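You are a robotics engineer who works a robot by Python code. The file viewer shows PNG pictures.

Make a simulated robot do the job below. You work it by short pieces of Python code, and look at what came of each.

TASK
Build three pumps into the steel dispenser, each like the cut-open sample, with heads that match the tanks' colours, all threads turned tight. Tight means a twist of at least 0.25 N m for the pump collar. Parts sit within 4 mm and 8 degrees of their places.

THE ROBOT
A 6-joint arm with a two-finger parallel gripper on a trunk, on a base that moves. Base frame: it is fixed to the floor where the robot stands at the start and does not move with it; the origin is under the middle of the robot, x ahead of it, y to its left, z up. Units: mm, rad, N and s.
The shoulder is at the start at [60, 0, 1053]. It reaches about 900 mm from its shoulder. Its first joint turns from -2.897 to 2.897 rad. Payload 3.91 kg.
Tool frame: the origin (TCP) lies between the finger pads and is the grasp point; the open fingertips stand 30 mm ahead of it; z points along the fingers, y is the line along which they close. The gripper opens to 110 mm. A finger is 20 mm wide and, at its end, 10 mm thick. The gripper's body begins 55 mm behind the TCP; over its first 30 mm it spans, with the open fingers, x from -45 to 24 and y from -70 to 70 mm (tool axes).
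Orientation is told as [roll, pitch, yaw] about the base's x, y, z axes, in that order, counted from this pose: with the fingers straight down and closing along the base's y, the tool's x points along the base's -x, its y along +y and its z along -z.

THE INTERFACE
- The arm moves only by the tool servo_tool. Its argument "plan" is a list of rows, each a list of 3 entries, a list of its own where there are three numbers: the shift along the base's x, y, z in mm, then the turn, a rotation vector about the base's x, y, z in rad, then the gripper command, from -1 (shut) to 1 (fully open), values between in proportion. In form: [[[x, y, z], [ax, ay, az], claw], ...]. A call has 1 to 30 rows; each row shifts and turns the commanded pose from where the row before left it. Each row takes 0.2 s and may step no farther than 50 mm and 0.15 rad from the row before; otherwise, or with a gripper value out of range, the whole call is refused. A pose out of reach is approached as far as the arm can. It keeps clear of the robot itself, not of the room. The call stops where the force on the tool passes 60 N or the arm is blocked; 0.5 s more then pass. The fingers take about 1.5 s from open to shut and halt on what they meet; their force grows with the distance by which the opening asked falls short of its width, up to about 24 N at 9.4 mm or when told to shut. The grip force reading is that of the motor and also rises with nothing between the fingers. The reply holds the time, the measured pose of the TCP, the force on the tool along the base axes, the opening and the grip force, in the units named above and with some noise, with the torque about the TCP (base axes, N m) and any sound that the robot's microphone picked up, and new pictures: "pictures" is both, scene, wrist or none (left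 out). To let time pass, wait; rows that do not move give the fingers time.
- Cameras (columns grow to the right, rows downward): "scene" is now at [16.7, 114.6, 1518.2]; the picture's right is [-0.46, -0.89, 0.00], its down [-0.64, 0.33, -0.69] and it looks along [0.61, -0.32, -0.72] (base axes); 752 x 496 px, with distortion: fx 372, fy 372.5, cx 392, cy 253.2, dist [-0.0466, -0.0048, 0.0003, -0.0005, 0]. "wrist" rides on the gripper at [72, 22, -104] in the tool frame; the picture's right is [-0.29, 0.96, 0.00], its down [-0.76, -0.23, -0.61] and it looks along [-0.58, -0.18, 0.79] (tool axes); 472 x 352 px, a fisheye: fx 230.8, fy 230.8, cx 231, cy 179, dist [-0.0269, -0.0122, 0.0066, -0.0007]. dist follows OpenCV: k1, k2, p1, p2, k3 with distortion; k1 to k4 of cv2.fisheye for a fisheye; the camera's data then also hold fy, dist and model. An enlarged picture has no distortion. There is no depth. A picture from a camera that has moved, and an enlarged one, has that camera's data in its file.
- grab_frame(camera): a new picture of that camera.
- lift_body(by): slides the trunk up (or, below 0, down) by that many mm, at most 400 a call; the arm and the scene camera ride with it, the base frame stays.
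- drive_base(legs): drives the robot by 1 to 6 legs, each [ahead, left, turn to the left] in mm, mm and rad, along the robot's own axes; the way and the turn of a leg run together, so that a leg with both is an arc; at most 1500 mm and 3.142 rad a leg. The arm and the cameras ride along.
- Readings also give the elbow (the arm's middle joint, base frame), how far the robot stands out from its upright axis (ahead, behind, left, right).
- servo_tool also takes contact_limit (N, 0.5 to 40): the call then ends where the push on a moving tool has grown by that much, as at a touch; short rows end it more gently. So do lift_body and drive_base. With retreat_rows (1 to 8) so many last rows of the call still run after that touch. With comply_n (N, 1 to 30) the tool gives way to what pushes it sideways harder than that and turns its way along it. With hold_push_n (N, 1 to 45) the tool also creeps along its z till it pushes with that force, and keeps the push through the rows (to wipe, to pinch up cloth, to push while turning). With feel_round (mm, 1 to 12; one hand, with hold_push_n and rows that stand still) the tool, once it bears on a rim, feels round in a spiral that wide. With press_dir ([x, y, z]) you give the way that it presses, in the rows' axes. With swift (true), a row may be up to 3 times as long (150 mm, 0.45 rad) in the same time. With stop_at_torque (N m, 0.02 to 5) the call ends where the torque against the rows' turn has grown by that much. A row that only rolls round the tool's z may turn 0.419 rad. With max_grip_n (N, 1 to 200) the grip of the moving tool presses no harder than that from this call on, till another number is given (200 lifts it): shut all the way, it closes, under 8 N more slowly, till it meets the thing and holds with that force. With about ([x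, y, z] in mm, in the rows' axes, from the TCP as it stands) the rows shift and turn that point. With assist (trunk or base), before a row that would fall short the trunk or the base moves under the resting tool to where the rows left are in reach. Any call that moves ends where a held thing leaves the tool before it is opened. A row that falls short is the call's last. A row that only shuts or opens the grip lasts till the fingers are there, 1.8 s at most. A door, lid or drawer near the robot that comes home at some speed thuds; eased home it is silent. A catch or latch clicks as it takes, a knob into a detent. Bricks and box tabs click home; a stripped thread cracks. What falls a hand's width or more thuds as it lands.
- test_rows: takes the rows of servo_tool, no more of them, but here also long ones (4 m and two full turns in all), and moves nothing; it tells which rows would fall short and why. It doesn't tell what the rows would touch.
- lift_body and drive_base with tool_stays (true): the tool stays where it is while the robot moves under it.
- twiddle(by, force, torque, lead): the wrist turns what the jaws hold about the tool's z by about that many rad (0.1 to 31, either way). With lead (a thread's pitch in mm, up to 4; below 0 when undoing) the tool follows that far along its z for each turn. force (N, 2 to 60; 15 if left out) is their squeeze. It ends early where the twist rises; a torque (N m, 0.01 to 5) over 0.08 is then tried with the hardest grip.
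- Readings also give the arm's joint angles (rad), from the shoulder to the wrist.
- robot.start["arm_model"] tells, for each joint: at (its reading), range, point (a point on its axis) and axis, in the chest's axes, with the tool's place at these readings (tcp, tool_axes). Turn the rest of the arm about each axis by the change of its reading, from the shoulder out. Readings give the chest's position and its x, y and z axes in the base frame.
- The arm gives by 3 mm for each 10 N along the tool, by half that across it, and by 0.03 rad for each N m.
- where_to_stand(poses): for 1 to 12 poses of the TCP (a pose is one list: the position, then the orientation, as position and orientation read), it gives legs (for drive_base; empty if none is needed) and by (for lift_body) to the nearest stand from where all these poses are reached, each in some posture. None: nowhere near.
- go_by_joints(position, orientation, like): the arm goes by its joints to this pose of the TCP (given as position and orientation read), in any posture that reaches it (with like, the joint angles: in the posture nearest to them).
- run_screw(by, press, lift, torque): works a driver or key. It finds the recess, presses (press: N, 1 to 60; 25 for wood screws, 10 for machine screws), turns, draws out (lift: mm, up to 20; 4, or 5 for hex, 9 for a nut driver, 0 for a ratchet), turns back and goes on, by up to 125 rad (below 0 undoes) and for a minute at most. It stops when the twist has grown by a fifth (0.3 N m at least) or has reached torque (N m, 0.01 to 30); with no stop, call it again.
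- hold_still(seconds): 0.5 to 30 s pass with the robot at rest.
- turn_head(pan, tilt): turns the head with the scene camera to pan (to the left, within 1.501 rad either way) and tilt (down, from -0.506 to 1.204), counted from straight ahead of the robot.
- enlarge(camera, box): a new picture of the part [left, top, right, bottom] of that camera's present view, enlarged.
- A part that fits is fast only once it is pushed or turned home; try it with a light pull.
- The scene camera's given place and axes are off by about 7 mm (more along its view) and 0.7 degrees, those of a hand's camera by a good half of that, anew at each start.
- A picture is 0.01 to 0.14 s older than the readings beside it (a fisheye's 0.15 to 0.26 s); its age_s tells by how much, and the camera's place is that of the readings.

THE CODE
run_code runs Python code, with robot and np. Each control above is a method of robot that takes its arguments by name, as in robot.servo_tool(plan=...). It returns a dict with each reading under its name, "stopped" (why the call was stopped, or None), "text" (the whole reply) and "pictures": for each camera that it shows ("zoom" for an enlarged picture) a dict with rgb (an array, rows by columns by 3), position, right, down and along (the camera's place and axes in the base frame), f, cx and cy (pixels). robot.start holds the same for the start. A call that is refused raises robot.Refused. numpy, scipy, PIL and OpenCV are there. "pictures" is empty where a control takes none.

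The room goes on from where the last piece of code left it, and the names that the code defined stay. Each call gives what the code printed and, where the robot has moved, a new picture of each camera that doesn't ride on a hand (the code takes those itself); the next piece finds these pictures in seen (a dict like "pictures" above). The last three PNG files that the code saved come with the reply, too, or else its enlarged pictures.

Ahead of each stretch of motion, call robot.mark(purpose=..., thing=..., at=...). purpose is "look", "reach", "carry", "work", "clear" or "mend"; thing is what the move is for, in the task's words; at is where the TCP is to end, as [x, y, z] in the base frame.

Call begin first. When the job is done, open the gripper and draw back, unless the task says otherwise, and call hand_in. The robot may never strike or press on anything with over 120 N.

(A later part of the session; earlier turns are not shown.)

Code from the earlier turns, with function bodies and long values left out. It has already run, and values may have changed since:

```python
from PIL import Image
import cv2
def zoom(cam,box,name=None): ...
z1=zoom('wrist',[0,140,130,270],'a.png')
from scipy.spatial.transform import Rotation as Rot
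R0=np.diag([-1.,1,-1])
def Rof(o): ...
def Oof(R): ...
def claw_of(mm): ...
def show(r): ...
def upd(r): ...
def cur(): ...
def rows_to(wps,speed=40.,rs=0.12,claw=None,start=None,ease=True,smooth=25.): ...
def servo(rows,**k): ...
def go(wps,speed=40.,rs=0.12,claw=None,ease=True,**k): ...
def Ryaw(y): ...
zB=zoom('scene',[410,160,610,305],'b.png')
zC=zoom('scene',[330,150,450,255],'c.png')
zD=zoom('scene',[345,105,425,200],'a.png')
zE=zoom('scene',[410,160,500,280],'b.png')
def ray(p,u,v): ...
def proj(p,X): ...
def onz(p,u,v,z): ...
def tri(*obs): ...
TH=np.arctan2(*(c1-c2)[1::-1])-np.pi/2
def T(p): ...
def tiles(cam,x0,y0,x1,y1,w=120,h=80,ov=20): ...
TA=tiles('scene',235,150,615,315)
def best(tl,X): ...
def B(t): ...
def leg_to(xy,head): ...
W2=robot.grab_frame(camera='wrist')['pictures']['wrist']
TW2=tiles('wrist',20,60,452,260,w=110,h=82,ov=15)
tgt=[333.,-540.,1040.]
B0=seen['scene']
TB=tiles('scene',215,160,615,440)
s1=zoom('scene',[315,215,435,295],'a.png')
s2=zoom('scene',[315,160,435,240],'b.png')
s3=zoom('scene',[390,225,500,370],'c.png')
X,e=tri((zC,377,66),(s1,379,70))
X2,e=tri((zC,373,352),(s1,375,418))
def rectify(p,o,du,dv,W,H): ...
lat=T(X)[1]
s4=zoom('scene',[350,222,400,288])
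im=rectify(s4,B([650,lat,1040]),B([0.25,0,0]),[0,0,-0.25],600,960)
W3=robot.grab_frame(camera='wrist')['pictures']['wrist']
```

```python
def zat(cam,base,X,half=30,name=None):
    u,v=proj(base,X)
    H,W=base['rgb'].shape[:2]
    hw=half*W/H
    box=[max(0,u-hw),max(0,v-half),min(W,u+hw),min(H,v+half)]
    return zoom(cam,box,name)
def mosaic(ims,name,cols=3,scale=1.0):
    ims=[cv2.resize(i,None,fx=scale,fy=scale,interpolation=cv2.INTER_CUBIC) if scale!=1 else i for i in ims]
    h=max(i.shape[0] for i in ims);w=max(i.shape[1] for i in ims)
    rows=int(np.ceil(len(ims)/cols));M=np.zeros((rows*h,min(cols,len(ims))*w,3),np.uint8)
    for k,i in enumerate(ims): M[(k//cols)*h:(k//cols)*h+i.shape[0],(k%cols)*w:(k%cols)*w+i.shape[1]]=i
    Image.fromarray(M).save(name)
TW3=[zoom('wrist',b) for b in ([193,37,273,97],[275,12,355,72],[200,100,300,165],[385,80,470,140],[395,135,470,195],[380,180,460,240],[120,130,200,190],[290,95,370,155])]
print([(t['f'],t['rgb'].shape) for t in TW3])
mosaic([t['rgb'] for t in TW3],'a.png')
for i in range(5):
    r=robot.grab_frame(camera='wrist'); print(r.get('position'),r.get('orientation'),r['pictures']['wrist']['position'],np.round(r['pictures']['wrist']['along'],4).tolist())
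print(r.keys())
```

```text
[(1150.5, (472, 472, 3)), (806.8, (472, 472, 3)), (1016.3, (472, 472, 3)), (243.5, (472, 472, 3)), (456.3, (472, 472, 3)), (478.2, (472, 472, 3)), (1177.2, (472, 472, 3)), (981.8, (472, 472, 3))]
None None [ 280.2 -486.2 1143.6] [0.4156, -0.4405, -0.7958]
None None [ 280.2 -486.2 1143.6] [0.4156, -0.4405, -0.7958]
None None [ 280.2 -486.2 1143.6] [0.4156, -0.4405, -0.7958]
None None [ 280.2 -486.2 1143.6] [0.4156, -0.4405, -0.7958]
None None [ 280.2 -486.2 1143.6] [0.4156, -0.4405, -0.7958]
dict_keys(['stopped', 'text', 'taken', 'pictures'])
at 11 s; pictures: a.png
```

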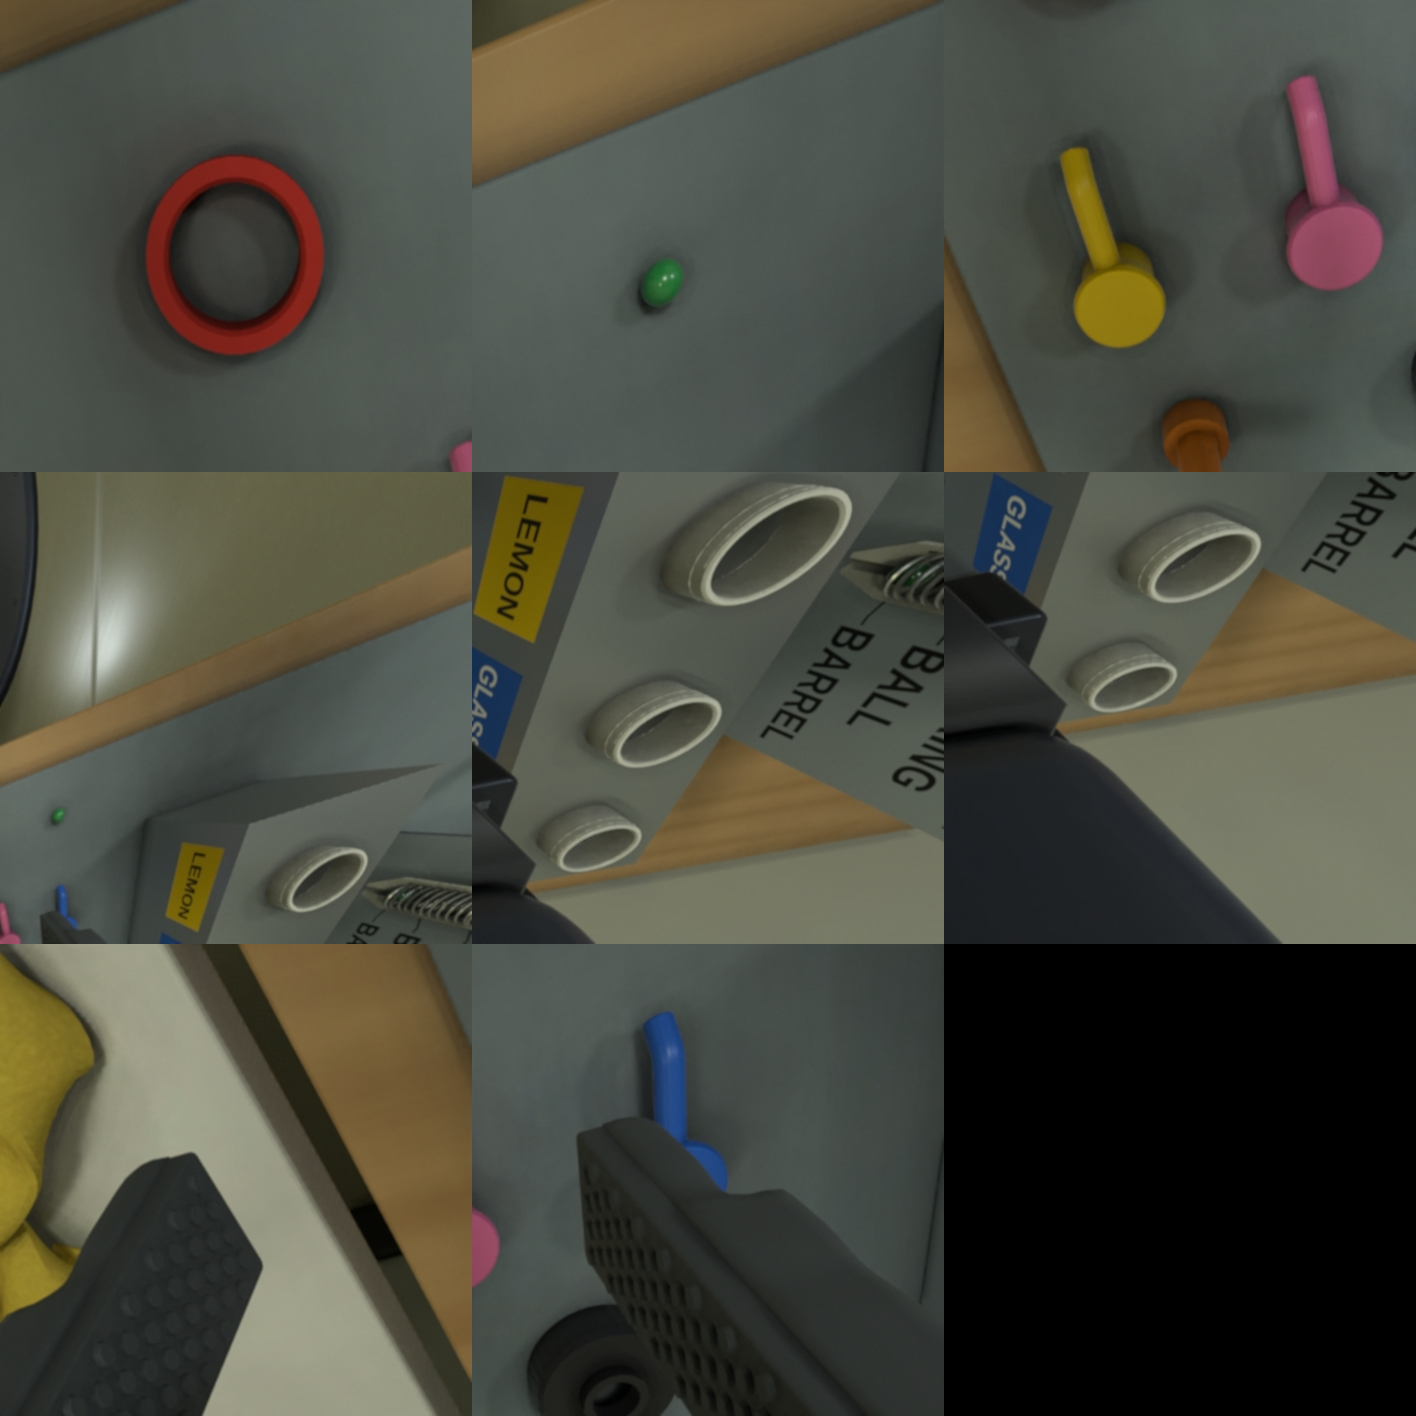

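```python
from scipy.ndimage import map_coordinates, gaussian_filter
from scipy.optimize import minimize, least_squares
def patch(p,X,half,res=0.15):
    n=int(2*half/res)
    o=np.array(X,float)+B([half,half,0])
    return rectify(p,o,B([0,-res,0]),B([-res,0,0]),n,n),o,res
def pat2w(o,res,u,v): return o+B([-res*v,-res*u,0])
F={ # table coordinates, rough
'n1':[641,-25,935],'n2':[736,-25,935],'n3':[833,-25,935],
'r1':[542,300,810],'r2':[653,407,810],'r3':[558,-303,810],
'b1':[544,-175,806],'b2':[744,62,806],'b3':[658,54,806],
'c1':[568,440,830],'c2':[754,-202,830],'c3':[842,-275,830],
'hb':[668,-176,830],'hp':[669,-251,830],'hy':[668,-326,830]}
print(T(tri((zB,195,202),(s3,337,274))[0]),T(tri((zB,175,48),(s3,410,61))[0]))
print(T(tri((zB,61,236),(s3,252,224))[0]),T(tri((zB,367,288),(s3,558,386))[0]),T(tri((zB,380,216),(s3,614,299))[0]))
V={'A':TA,'B':TB,'W2':TW2,'W3':TW3}
ims=[]
for k in ['n1','n3','r3','b1','c2','hp']:
    for vn,tl in V.items():
        X=B(F[k]);ims.append(patch(best(tl,X),X,40,0.3)[0])
mosaic(ims,'a.png',4)
```

```text
[621.35 -20.89 951.8 ] [806.66 -21.01 952.5 ]
[731.25  63.51 817.6 ] [ 663.64 -172.38  833.7 ] [ 741.35 -196.48  839.6 ]
at 11 s; pictures: a.png
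```

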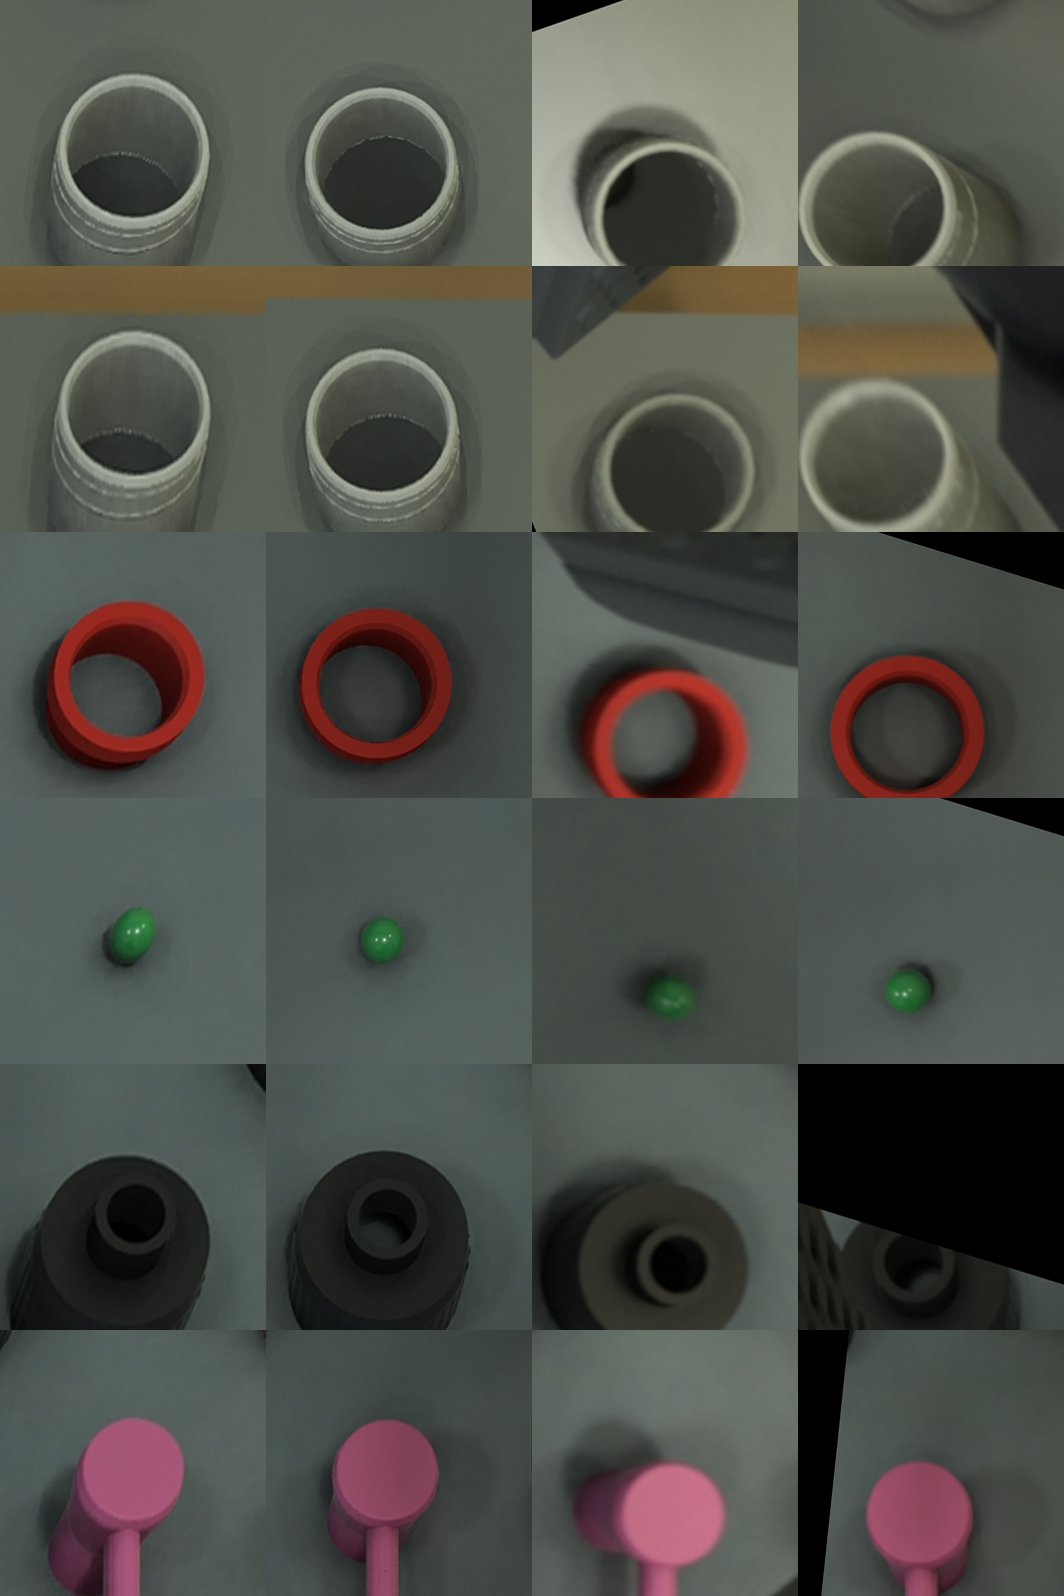

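```python
from scipy.signal import fftconvolve
def fitc(p,X,radii,search=15,res=0.15,sig=0.25,arc=None,scale=True,pol=None,chan=None):
    """horizontal concentric circles near X; returns centre on plane z=X[2], scale, overlay"""
    half=max(radii)+search+4
    im,o,res=patch(p,X,half,res); n=im.shape[0]
    f=np.sqrt(im.astype(float)+5)
    valid=cv2.erode((im.sum(2)>0).astype(np.uint8),np.ones((15,15)))
    if chan is not None: f=(f@np.array(chan,float))[:,:,None]
    s=sig/res
    gx=np.stack([gaussian_filter(f[:,:,c],s,order=(0,1))*valid for c in range(f.shape[2])],2)
    gy=np.stack([gaussian_filter(f[:,:,c],s,order=(1,0))*valid for c in range(f.shape[2])],2)
    a=np.linspace(0,2*np.pi,120,endpoint=False)
    if arc is not None: a=np.radians(np.linspace(arc[0],arc[1],120))
    ca,sa=np.cos(a),np.sin(a)
    def g(u,v,k):
        sc=0
        for j,r in enumerate(radii):
            uu=u[:,None]+r*k/res*ca;vv=v[:,None]+r*k/res*sa
            if len(u)>1:
                iu=np.clip(np.round(uu).astype(int),0,n-1);iv=np.clip(np.round(vv).astype(int),0,n-1)
                d=gx[iv,iu]*ca[:,None]+gy[iv,iu]*sa[:,None]
            else:
                d=np.stack([map_coordinates(gx[:,:,c],[vv,uu],order=1)*ca+map_coordinates(gy[:,:,c],[vv,uu],order=1)*sa for c in range(gx.shape[2])],2)
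            if pol is not None and pol[j]!=0: m=np.maximum(d.sum(2)*pol[j],0)
            else: m=np.linalg.norm(d,axis=2)
            sc=sc+np.sqrt(m+1e-4).mean(1)
        return sc
    st=np.arange(-search,search+.01,0.4)/res+n/2
    U,Vv=[x.ravel() for x in np.meshgrid(st,st)]
    bb=None
    for k in ([0.96,0.98,1,1.02,1.04] if scale else [1]):
        sc=g(U,Vv,k);i=sc.argmax()
        if bb is None or sc[i]>bb[0]: bb=(sc[i],U[i],Vv[i],k)
    fn=lambda x:-g(np.array([x[0]]),np.array([x[1]]),x[2]/100 if scale else 1)[0]
    x0=np.array([bb[1],bb[2],bb[3]*100])
    x=minimize(fn,x0,method='Nelder-Mead',options=dict(initial_simplex=np.vstack([x0,x0+np.diag([2,2,1.])]),xatol=.02,fatol=1e-6)).x
    k=x[2]/100 if scale else 1
    ov=np.clip(255*(im/255.)**0.7,0,255).astype(np.uint8)
    for r in radii:
        for t in a[::3]: cv2.circle(ov,(int(round(x[0]+r*k/res*np.cos(t))),int(round(x[1]+r*k/res*np.sin(t)))),1,(0,255,255),-1)
    h=int((max(radii)+5)/res)
    ov=cv2.getRectSubPix(ov,(2*h,2*h),(float(x[0]),float(x[1])))
    return pat2w(o,res,x[0],x[1]),k,cv2.resize(ov,(240,240),interpolation=cv2.INTER_AREA)
def fitball(p,X,search=25):
    u,v=proj(p,X);o=np.array(p['position']);dist=np.linalg.norm(X-o)
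    d=(X-o)/dist;e1=np.cross(d,[0,0,1.]);e1/=np.linalg.norm(e1);e2=np.cross(d,e1)
    res=0.1;n=int(2*search/res);org=X-search*e1-search*e2
    im=rectify(p,org,e1*res,e2*res,n,n);f=im.astype(float)+4
    gness=(f[:,:,1]-(f[:,:,0]+f[:,:,2])/2)/f.sum(2)
    m=(gaussian_filter(gness,2)>0.09).astype(np.uint8)
    cs,_=cv2.findContours(m,cv2.RETR_EXTERNAL,cv2.CHAIN_APPROX_NONE);c=max(cs,key=cv2.contourArea)
    c=cv2.convexHull(c);M=cv2.moments(c);cu,cv_=M['m10']/M['m00'],M['m01']/M['m00'];rr=np.sqrt(M['m00']/np.pi)
    ov=im.copy();cv2.circle(ov,(int(cu),int(cv_)),int(rr),(0,255,255),1)
    return org+e1*res*cu+e2*res*cv_,rr*res,cv2.resize(cv2.getRectSubPix(ov,(200,200),(cu,cv_)),(240,240))
F={'n1':[618,-21,953],'n2':[711,-21,953],'n3':[804,-21,953],
'r1':[530,298,822],'r2':[640,403,822],'r3':[542,-295,825],
'b1':[532,-168,818],'b2':[728,63,818],'b3':[644,56,818],
'c1':[552,434,845],'c2':[735,-195,845],'c3':[821,-266,845],
'hb':[650,-169,845],'hp':[650,-243,845],'hy':[650,-317,845]}
def fitf(p,k,X,search=14):
    if k[0]=='n': return fitc(p,X,[20.3,22.5],search,pol=[1,-1])
    if k[0]=='r': return fitc(p,X,[22.3],search,pol=[-1],chan=[1,-.7,0])
    if k[0]=='b': return fitball(p,X)
    if k[0]=='c': return fitc(p,X,[9,12,25],search,pol=[1,-1,0])
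    if k[0]=='h': return fitc(p,X,[15.2],search)
    if k[0]=='k': return fitc(p,X,[22],search)
OBS=[];ims=[]
vis={'A':list(F),'B':[k for k in F if k not in('b3',)],'W2':['n1','n2','n3','r3','b1','c2','c3','hb','hp'],'W3':['n1','n2','n3','r3','b1','hp','hy']}
for vn,tl in V.items():
    for k in vis[vn]:
        X=B(F[k]);p=best(tl,X)
        try: C,s,ov=fitf(p,k,X)
        except Exception as e: print(vn,k,e);continue
        cv2.putText(ov,vn+' '+k,(3,18),0,0.6,(255,255,255),1)
        ims.append(ov);OBS.append([vn,k,p,C,s]);print(vn,k,T(C),round(s,3))
mosaic(ims[:24],'a.png',6);mosaic(ims[24:],'b.png',6)
```

```text
A n1 [615.59 -20.91 953.  ] 0.97
A n2 [709.91 -20.98 953.  ] 0.97
A n3 [804.22 -21.17 953.  ] 0.971
A r1 [528.54 296.52 822.  ] 1.006
A r2 [637.71 400.52 822.  ] 1.009
A r3 [ 541.88 -292.75  825.  ] 0.999
A b1 [ 532.42 -169.57  818.96] 6.312
A b2 [728.73  63.23 818.78] 6.347
A b3 [645.15  54.83 819.21] 6.309
A c1 [551.98 431.9  845.  ] 0.976
A c2 [ 731.67 -195.76  845.  ] 0.979
A c3 [ 818.96 -265.95  845.  ] 0.979
A hb [ 651.72 -169.57  845.  ] 0.973
A hp [ 651.89 -243.04  845.  ] 0.981
A hy [ 651.77 -316.57  845.  ] 0.983
B n1 [620.74 -20.94 953.  ] 0.968
B n2 [714.81 -21.07 953.  ] 0.969
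B n3 [808.79 -21.16 953.  ] 0.971
B r1 [530.91 298.32 822.  ] 1.006
B r2 [639.8  402.37 822.  ] 1.009
B r3 [ 545.8  -291.89  825.  ] 0.997
B b1 [ 535.57 -168.39  819.59] 6.33
B b2 [730.51  64.43 819.99] 6.282
B c1 [557.07 432.35 845.  ] 0.978
B c2 [ 736.74 -196.04  845.  ] 0.978
B c3 [ 824.18 -266.15  845.  ] 0.973
B hb [ 657.97 -170.41  845.  ] 0.974
B hp [ 657.87 -243.96  845.  ] 0.975
B hy [ 657.85 -317.56  845.  ] 0.976
W2 n1 [619.02 -21.21 953.  ] 0.944
W2 n2 [711.88 -22.54 953.  ] 0.955
W2 n3 [805.15 -23.62 953.  ] 0.956
W2 r3 [ 538.48 -291.92  825.  ] 1.011
W2 b1 [ 528.9  -169.13  819.56] 6.607
W2 c2 [ 732.12 -196.36  845.  ] 0.943
W2 c3 [ 818.14 -266.66  845.  ] 0.943
W2 hb [ 655.39 -168.99  845.  ] 0.935
W2 hp [ 654.61 -242.35  845.  ] 0.968
W3 n1 [606.88 -31.5  953.  ] 0.933
W3 n2 [697.08 -31.71 953.  ] 0.931
W3 n3 [786.84 -32.   953.  ] 0.929
W3 r3 [ 535.64 -295.06  825.  ] 0.99
W3 b1 [ 524.96 -171.13  815.87] 6.357
W3 hp [ 645.26 -248.94  845.  ] 1.007
W3 hy [ 645.91 -320.62  845.  ] 1.01
at 11 s; pictures: a.png, b.png
```

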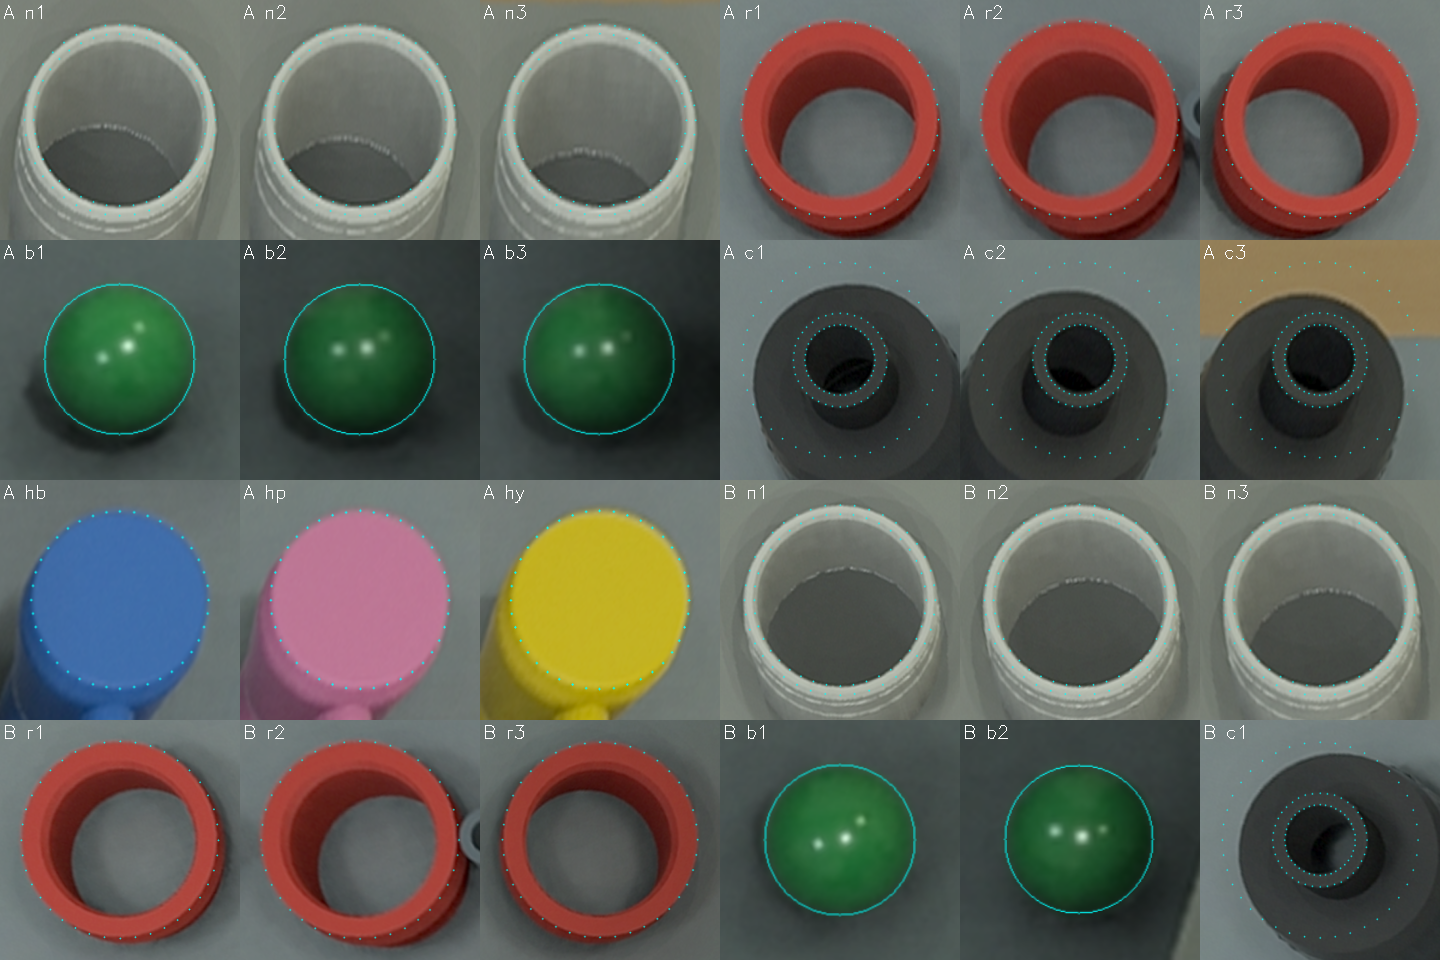

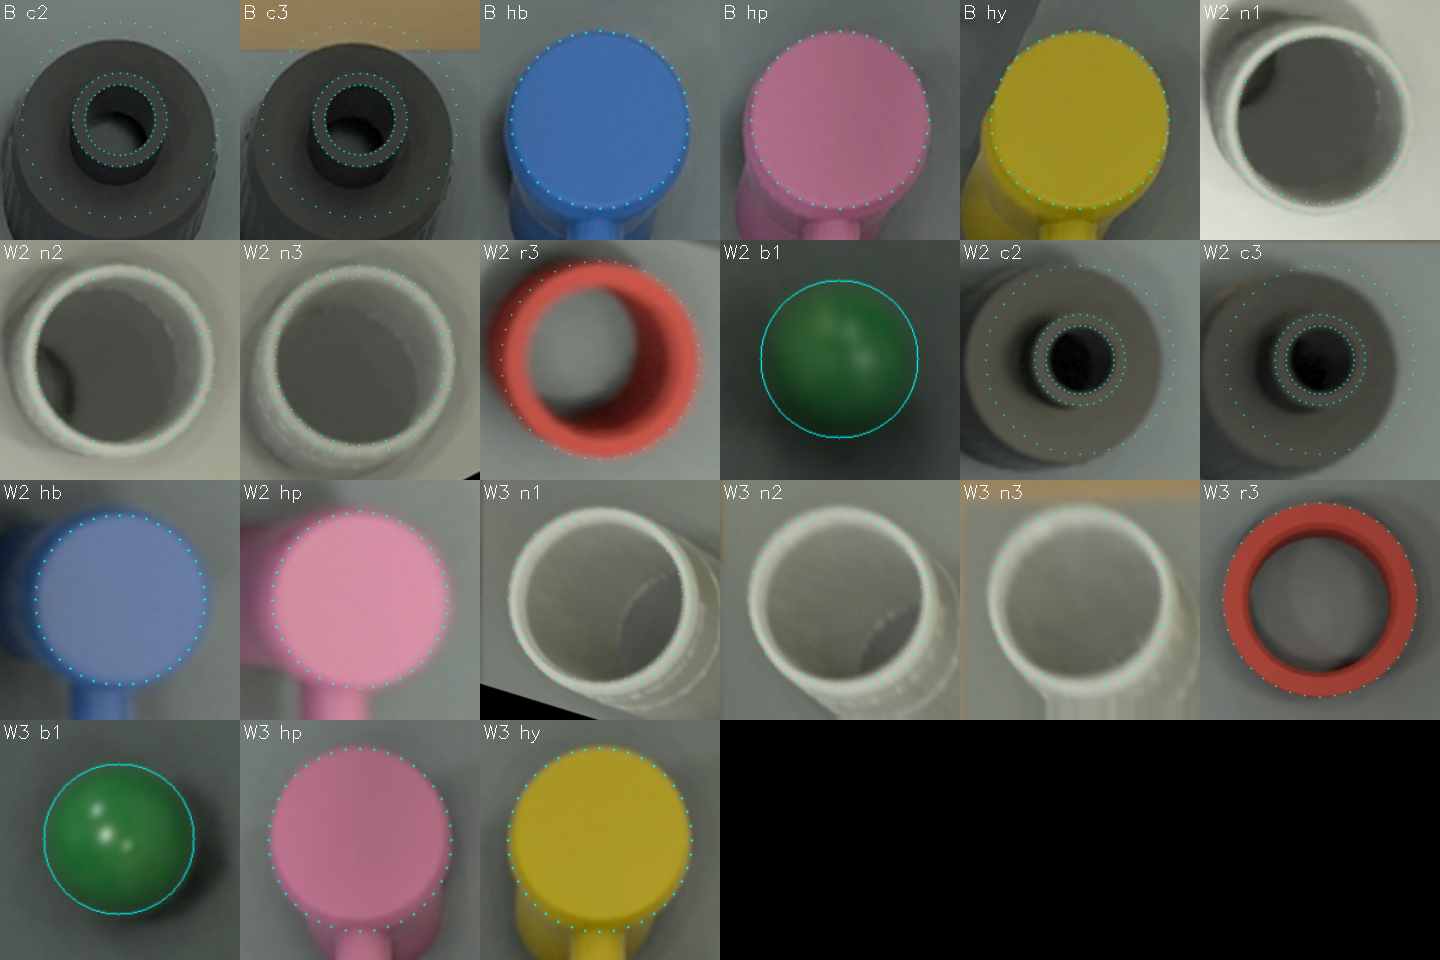

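```python
def camR(p): return np.stack([p['right'],p['down'],p['along']],1).astype(float)
# nominal wrist mount in tool frame
pt,Rt=np.array(robot.start['position']),Rof(robot.start['orientation'])
MW_R=Rt.T@camR(z1); MW_p=Rt.T@(z1['position']-pt); print(MW_R.T.round(4).tolist(),MW_p)
pt,Rt=cur(); print((Rt.T@camR(W3)).T.round(4).tolist(),Rt.T@(W3['position']-pt))
def dcam(p,u,v):
    o,d=ray(p,u,v); return camR(p).T@d
for p,u,v,y in [(TW3[6],192,210,-55),(TW3[6],262,322,-55),(TW3[7],106,190,55),(TW3[7],115,320,55)]:
    d=MW_R@dcam(p,u,v); print(MW_p+d*(y-MW_p[1])/d[1], MW_p+d*(30-MW_p[2])/d[2])
f1=zoom('wrist',[130,145,175,190]);f2=zoom('wrist',[295,97,340,142])
mosaic([np.clip(255*(f['rgb']/255.)**0.6,0,255).astype(np.uint8) for f in (f1,f2)],'a.png',2,1.5)
```

```text
[[-0.2906, 0.9568, -0.0015], [-0.7593, -0.2316, -0.608], [-0.5822, -0.1756, 0.7939]] [  71.48   23.36 -103.65]
[[-0.2907, 0.9568, 0.0038], [-0.7603, -0.2286, -0.6079], [-0.5809, -0.1796, 0.794]] [  71.     22.18 -103.78]
[ 11.48 -55.    30.12] [ 11.53 -54.93  30.  ]
[ -7.85 -55.    30.39] [ -7.62 -54.77  30.  ]
[16.38 55.   19.46] [11.66 57.71 30.  ]
[-2.83 55.   20.09] [-8.78 57.53 30.  ]
at 11 s; pictures: a.png
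```

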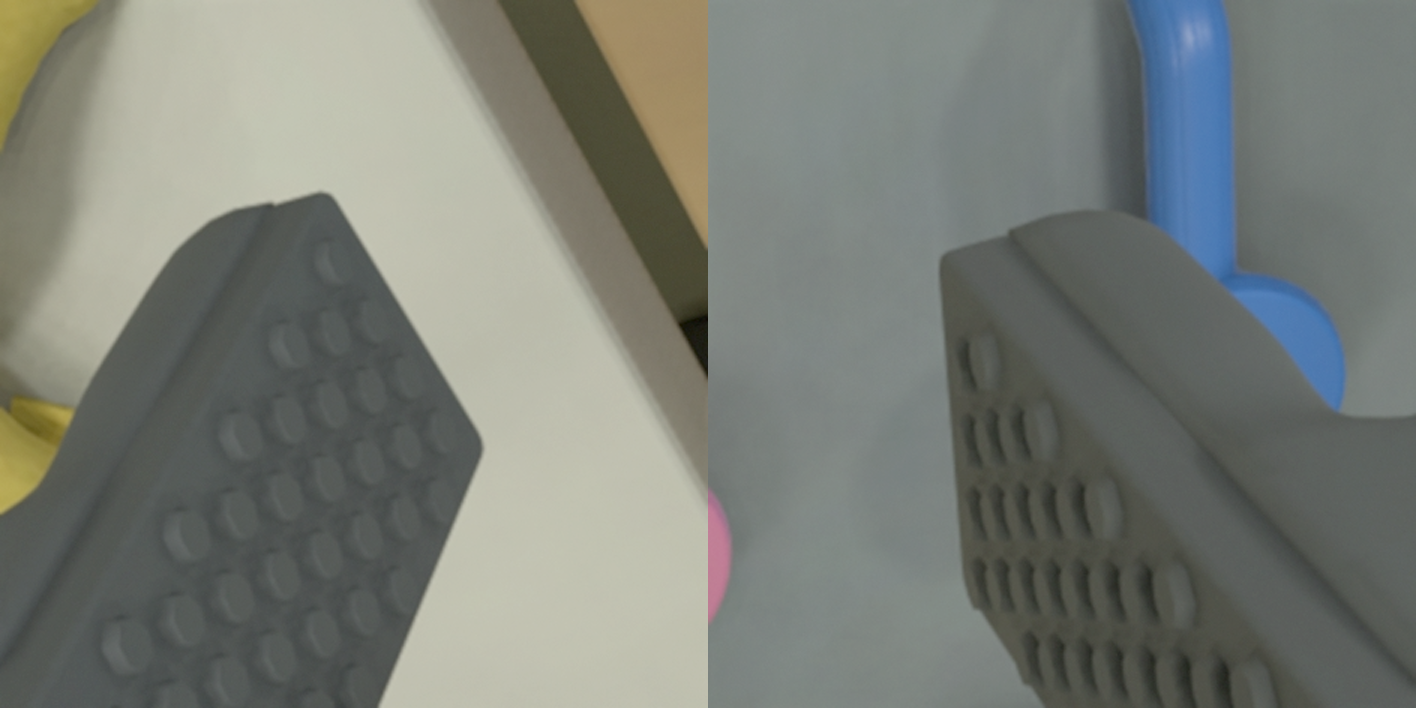

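```python
MW_R=R0.T@camR(z1); MW_p=np.array([72.,22,-104])
u_,_,vt_=np.linalg.svd(MW_R); MW_R=u_@vt_
FING=[(dcam(f1,328/1.5,192/1.5),1,-1),(dcam(f1,484/1.5,448/1.5),-1,-1),(dcam(f2,232/1.5,257/1.5),1,1),(dcam(TW3[7],115,320),-1,1)]
def mkobs(vn,k,p,C,s,cam,stand,sg=0.3):
    o=np.array(p['position'],float);d=C-o;L=np.linalg.norm(d)
    return dict(v=vn,k=k,o=o,R=camR(p),d=camR(p).T@(d/L),L=L,s=s,cam=cam,stand=stand,sg=sg)
OB=[mkobs(vn,k,p,C,s,'w' if vn[0]=='W' else 's',0 if vn=='A' else 1,0.6 if (k[0]=='h' or vn=='W2' or (vn=='W3' and k[0]=='n')) else 0.3) for vn,k,p,C,s in OBS]
CAL={}
def ba(OB,F,ref,verbose=True,vs=(0.5,0.0015),ss=(2.,0.003),zfix={}):
    ks=sorted({o['k'] for o in OB});ty=sorted({k[0] for k in ks});vs_=sorted({o['v'] for o in OB});st=sorted({o['stand'] for o in OB}-{ref})
    idx={};x0=[]
    def add(n,v): idx[n]=slice(len(x0),len(x0)+len(v));x0.extend(v)
    add('s',[0]*6);add('w',[0]*6);add('dl',[1.0])
    for k in ks: add(k,list(B(F[k])[:2]))
    for t in ty: add('z'+t,[[F[k][2] for k in ks if k[0]==t][0]]);add('s'+t,[np.median([o['s'] for o in OB if o['k'][0]==t])])
    for v in vs_: add('v'+v,[0]*6)
    for s in st: add('st%d'%s,[0]*3)
    def res(x,det=False):
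        out=[];D=[]
        rm={c:Rot.from_rotvec(x[idx[c]][:3]*1e-3).as_matrix() for c in 'sw'}
        rv={v:Rot.from_rotvec(x[idx['v'+v]][:3]*1e-3).as_matrix() for v in vs_}
        for o in OB:
            X=np.r_[x[idx[o['k']]],x[idx['z'+o['k'][0]]]]
            if o['stand']!=ref:
                a=x[idx['st%d'%o['stand']]];X=X+[a[0]-a[2]*1e-3*X[1],a[1]+a[2]*1e-3*X[0],0]
            m=x[idx[o['cam']]];vv=x[idx['v'+o['v']]]
            c=o['o']+o['R']@m[3:]+vv[3:];d=rv[o['v']]@o['R']@rm[o['cam']]@o['d']
            w=X-c;L=w@d;e=w-L*d
            es=(o['s']*L/o['L']/x[idx['s'+o['k'][0]]][0]-1)
            out+=list(e/o['sg'])+[es/(0.008 if o['k'][0] in 'nrk' and o['v']!='W2' else 0.04)];D.append((o['v'],o['k'],e,es))
        m=x[idx['w']]
        for d,sx,sy in FING:
            c=MW_p+MW_R@m[3:];dd=MW_R@rm['w']@d;w=np.array([9.8*sx,sy*(55+x[idx['dl']][0]),30])-c
            e=w-(w@dd)*dd;out+=list(e/0.4);D.append(('f','f',e,0))
        out+=[(x[idx['dl']][0]-1)/0.5]
        out+=list(x[idx['s']]/[8,8,8,4,4,8])+list(x[idx['w']]/[5,5,5,2.5,2.5,4.5])
        for v in vs_: out+=list(x[idx['v'+v]]/([vs[1]*1e3]*3+[vs[0]]*3))
        for s in st: out+=list(x[idx['st%d'%s]]/[ss[0],ss[0],ss[1]*1e3])
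        for t,(z,sg) in zfix.items(): out+=[(x[idx['z'+t]][0]-z)/sg]
        return D if det else np.array(out)
    sol=least_squares(res,np.array(x0,float),loss='soft_l1',f_scale=2)
    x=sol.x;cov=np.linalg.pinv(sol.jac.T@sol.jac);sd=np.sqrt(np.diag(cov))
    P={k:np.r_[x[idx[k]],x[idx['z'+k[0]]]] for k in ks}
    CAL['s']=x[idx['s']];CAL['w']=x[idx['w']]
    if verbose:
        print('cost',sol.cost,len(sol.fun))
        for n in idx:
            if n in ks: print(n,P[n],T(P[n]),sd[idx[n]])
            elif verbose>1 or n[0]!='v': print(n,x[idx[n]],sd[idx[n]])
        print([(v,k,round(float(np.linalg.norm(e)),1)) for v,k,e,es in res(x,True) if np.linalg.norm(e)>0.7])
    return P
P=ba(OB,F,1,2)
```

```text
cost 33.68550280932307 232
s [-3.88  7.17  5.71 -3.71  1.76 -0.51] [2.28 2.75 2.55 2.11 2.05 2.37]
w [-0.27  0.88  3.03  0.48  1.32  1.97] [2.57 2.28 2.5  0.45 0.48 1.24]
dl [0.94] [0.44]
b1 [ 374.98 -411.77  815.24] [ 529.93 -171.29  815.24] [0.84 0.96]
b2 [ 661.12 -308.63  815.24] [727.12  60.3  815.24] [1.3  1.23]
b3 [ 585.39 -274.21  815.24] [644.28  52.59 815.24] [1.24 1.21]
c1 [700.12  98.77 835.97] [558.71 433.32 835.97] [2.18 2.11]
c2 [ 537.63 -539.61  835.97] [ 734.58 -201.51  835.97] [0.83 1.08]
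c3 [ 577.95 -645.08  835.97] [ 821.95 -273.04  835.97] [0.97 1.3 ]
hb [ 482.89 -477.83  834.2 ] [ 656.4  -175.06  834.2 ] [0.84 1.01]
hp [ 445.17 -542.15  834.2 ] [ 655.59 -249.62  834.2 ] [0.83 1.03]
hy [ 407.69 -606.49  834.2 ] [ 655.   -324.08  834.2 ] [0.9  1.16]
n1 [ 525.56 -327.75  945.68] [618.93 -23.59 945.68] [0.76 0.97]
n2 [ 607.12 -375.52  945.68] [713.45 -24.57 945.68] [0.79 0.99]
n3 [ 688.65 -423.27  945.68] [807.92 -25.55 945.68] [0.93 1.1 ]
r1 [605.03  -5.93 819.91] [528.15 295.23 819.91] [1.82 1.72]
r2 [750.89  28.82 819.91] [637.51 397.79 819.91] [2.25 2.  ]
r3 [ 321.58 -524.51  819.91] [ 539.55 -295.66  819.91] [0.86 1.  ]
zb [815.24] [1.55]
sb [6.38] [0.1]
zc [835.97] [1.67]
sc [0.98] [0.01]
zh [834.2] [1.64]
sh [1.] [0.01]
zn [945.68] [1.39]
sn [0.97] [0.]
zr [819.91] [1.66]
sr [1.] [0.]
vA [-0.43 -0.34  0.17  0.15 -0.01  0.02] [1.2  1.18 1.38 0.5  0.49 0.47]
vB [ 0.27  0.6  -0.48 -0.16  0.02 -0.03] [1.2  1.2  1.38 0.5  0.49 0.46]
vW2 [ 1.35  0.48  2.03 -0.15  0.61 -0.32] [1.49 1.45 1.81 0.5  0.6  0.52]
vW3 [ -0.37  -1.24 -11.81   0.16  -0.63   0.33] [1.44 1.55 2.69 0.5  0.61 0.52]
st0 [-2.99  0.16 -0.01] [1.43 1.27 1.85]
[('W2', 'n3', 1.1), ('W2', 'r3', 0.7), ('W3', 'n3', 0.8)]
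at 11 s; pictures: none, as the robot has not moved
```

```python
def cal(p,cam=None):
    """picture with the corrected mount"""
    if p.get('_c'): return p
    if cam is None: cam='w' if p['position'][2]<1450 else 's'
    m=CAL[cam];R=camR(p);q=dict(p)
    q['position']=np.array(p['position'])+R@m[3:];R2=R@Rot.from_rotvec(m[:3]*1e-3).as_matrix()
    q['right'],q['down'],q['along']=R2.T;q['_c']=1
    return q
hz=zoom('scene',[540,250,720,390])
Image.fromarray(np.clip(255*(hz['rgb']/255.)**0.6,0,255).astype(np.uint8)).resize((1504,994),Image.LANCZOS).save('a.png')
def tt(*o): 
    X,e=tri(*[(cal(p),u,v) for p,u,v in o]); return T(X),e
print('spout tip',tt((zC,423,160),(s1,385,238)))
print('spout root',tt((zC,385,102),(s1,368,132)))
print('head back',tt((zC,377,66),(s1,379,70)))
print('board front top',tt((zD,323,270),(s2,217,387)),tt((zD,352,48),(s2,436,35)))
print('disp FL',tt((zE,294,334),(s3,222,339)),'FR',tt((zE,493,340),(s3,401,392)),'BL',tt((zE,277,31),(s3,353,7)),'BR',tt((zE,439,34),(s3,499,43)))
print('disp FL bottom',tt((zE,280,472),(s3,220,429)))
print('sample base',tt((zE,173,355),(s3,175,286)),tt((zE,176,164),(s3,258,91)))
```

```text
spout tip (array([ 656.26,  114.86, 1014.6 ]), [1.5, 1.5])
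spout root (array([ 691.9 ,  134.32, 1023.3 ]), [1.6, 1.6])
head back (array([ 715.9 ,  139.29, 1028.5 ]), [1.9, 1.9])
board front top (array([ 658.58,  170.44, 1083.2 ]), [1.6, 1.6]) (array([ 853.36,  168.25, 1085.3 ]), [1.5, 1.5])
disp FL (array([565.12,  30.7 , 925.  ]), [1.3, 1.3]) FR (array([567.62, -79.03, 922.1 ]), [2.1, 2.1]) BL (array([863.2 ,  27.57, 925.3 ]), [1.9, 1.9]) BR (array([859.29, -82.02, 928.3 ]), [2.4, 2.4])
disp FL bottom (array([564.61,  29.38, 808.6 ]), [1.8, 1.8])
sample base (array([656.41,  94.66, 814.8 ]), [1.5, 1.5]) (array([852.21,  93.52, 817.3 ]), [2.0, 2.0])
at 11 s; pictures: a.png
```

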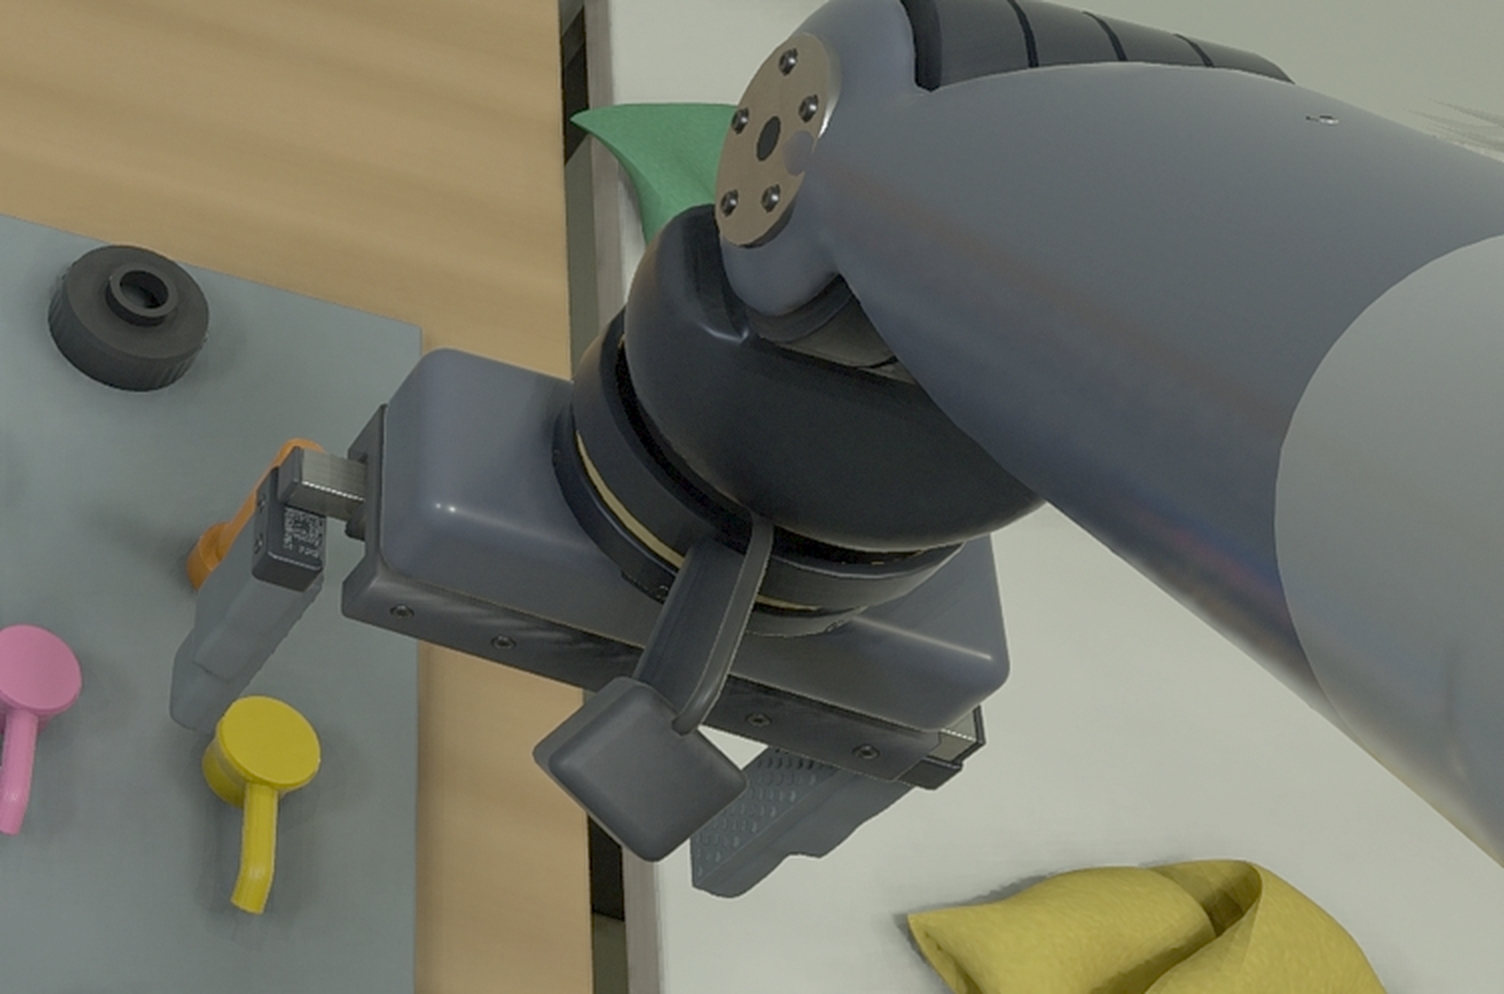

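```python
def drawpts(im,p,pts,col,sc=1,closed=True):
    q=(proj(p,pts)+0.5)*sc-0.5
    cv2.polylines(im,[np.round(q*16).astype(np.int32)],closed,col,1,cv2.LINE_AA,4)
pt,Rt=cur();pc=cal(hz)
im=np.array(Image.fromarray(np.clip(255*(hz['rgb']/255.)**0.6,0,255).astype(np.uint8)).resize((1504,994),Image.LANCZOS))
def tl(q): return pt+np.array(q,float)@Rt.T
def rect(x0,x1,y0,y1,z): return tl([[x0,y0,z],[x1,y0,z],[x1,y1,z],[x0,y1,z]])
def circ(r,z,c=(0,0)): a=np.linspace(0,2*np.pi,60); return tl(np.stack([c[0]+r*np.cos(a),c[1]+r*np.sin(a),0*a+z],1))
drawpts(im,pc,rect(-10,10,55,65,30),(255,0,0),2);drawpts(im,pc,rect(-10,10,-55,-65,30),(255,0,0),2)
drawpts(im,pc,rect(-24,24,-60,60,-55),(0,255,0),2)
drawpts(im,pc,rect(-24,24,-60,60,-95),(255,255,0),2)
drawpts(im,pc,circ(40,-110),(0,255,255),2);drawpts(im,pc,circ(45,-135),(255,0,255),2);drawpts(im,pc,circ(45,-205),(255,255,255),2)
drawpts(im,pc,circ(2,-104,(72,22)),(255,128,0),2)
Image.fromarray(im).save('a.png')
```

```text
at 11 s; pictures: a.png
```

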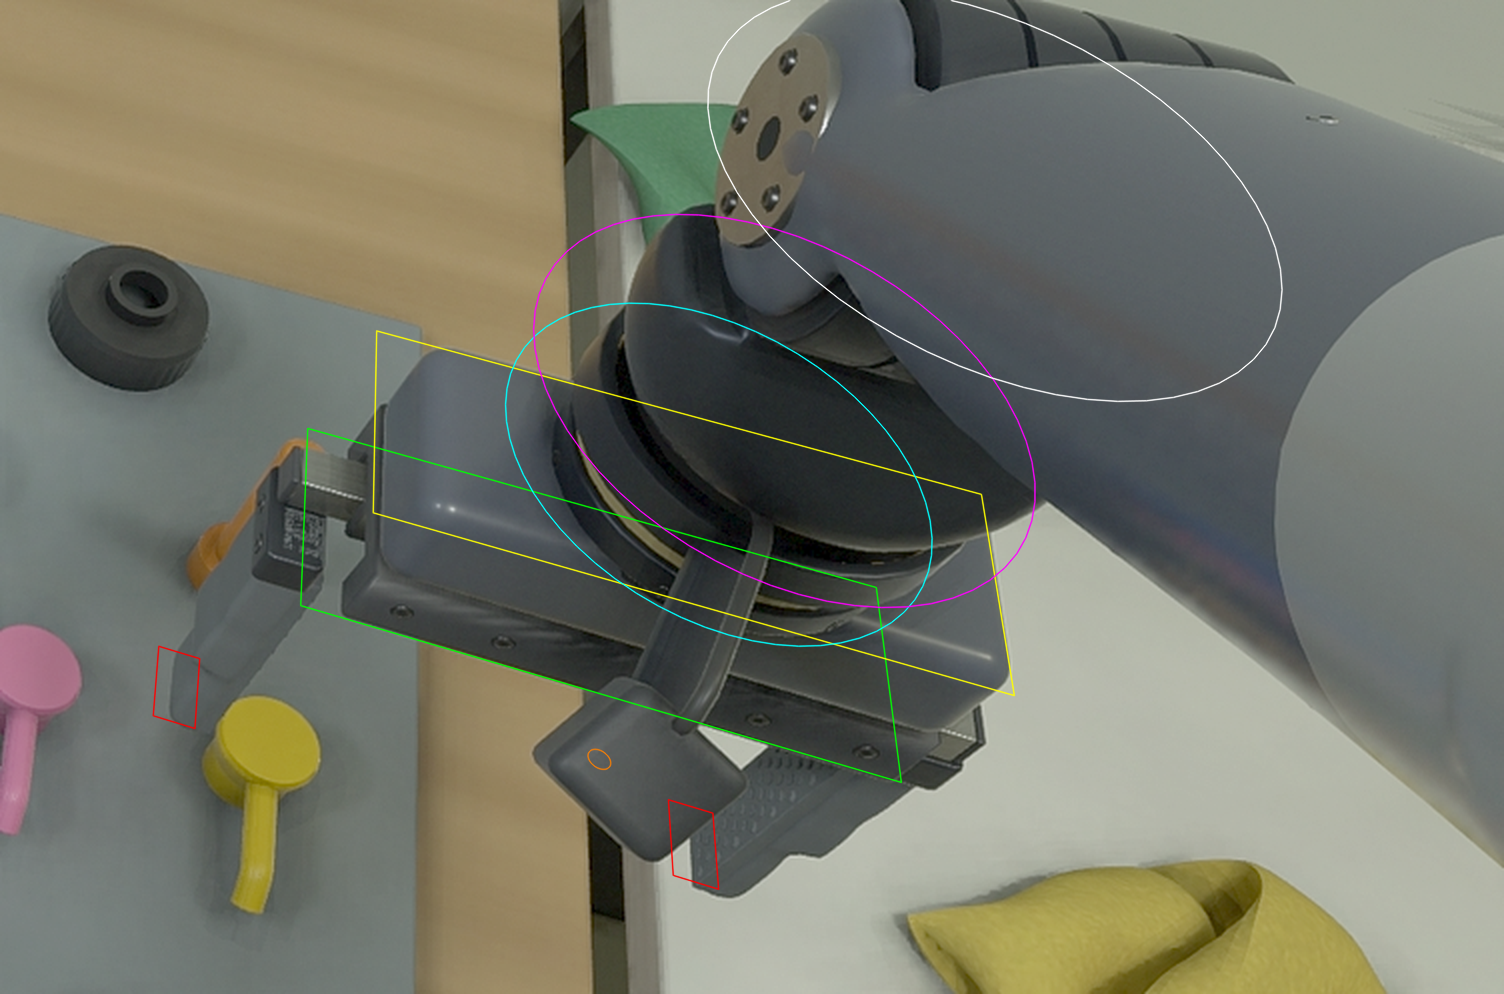

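```python
def wpic():
    return robot.grab_frame(camera='wrist')['pictures']['wrist']
def tool_of(p):
    R=camR(p)@MW_R.T; u,_,vt=np.linalg.svd(R);R=u@vt
    return np.array(p['position'])-R@MW_p,R
def cur():
    return tool_of(wpic())
def RT(yaw,lean=0.,roll=0.):
    """yaw in table degrees; lean>0: fingers point toward tool -x (away from camera side)"""
    return Rot.from_euler('ZYX',[TH+np.radians(yaw),-np.radians(lean),np.radians(roll)]).as_matrix()@R0
def rep():
    p,R=cur(); print('tcp',p,'T',T(p),'ori deg',np.degrees(Oof(R)-[0,0,TH]))
rep()
ZM=808.8
tgt=P['r3']+[0,0,30+30]
robot.mark(purpose='reach',thing='seal',at=[*P['r3'][:2],P['r3'][2]+24])
r=go([(tgt,RT(60))],claw=claw_of(62))
rep()
W4=wpic()
z=zat('wrist',cal(W4),P['r3'],55)
C,s,ov=fitf(cal(z),'r3',P['r3'],8);print(C,C-P['r3'],s)
mosaic([cv2.resize(W4['rgb'],None,fx=1.34,fy=1.34),z['rgb'],ov],'a.png')
```

```text
tcp [ 331.49 -540.78 1039.32] T [ 556.22 -304.86 1039.32] ori deg [ 0.23  0.16 -0.26]
{'clock': 13.8, 'stopped': None, 'position': [322.7, -524.6, 879.1], 'orientation': [-0.001, 0.004, 0.531], 'force': [1.4, -0.3, 0.3], 'wrist_torque': [-0.01, 0.01, -0.01], 'opening': 61.6, 'grip_force': 0.1, 'joint angles': [-0.419, 0.831, 0.0, 1.845, -0.01, 0.468, -1.028]}
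tcp [ 323.14 -524.21  880.41] T [ 540.75 -294.63  880.41] ori deg [-0.04  0.33 60.24]
[ 325.48 -523.42  819.91] [3.89 1.08 0.  ] 0.9992600009969135
at 14 s; pictures: scene, a.png
```

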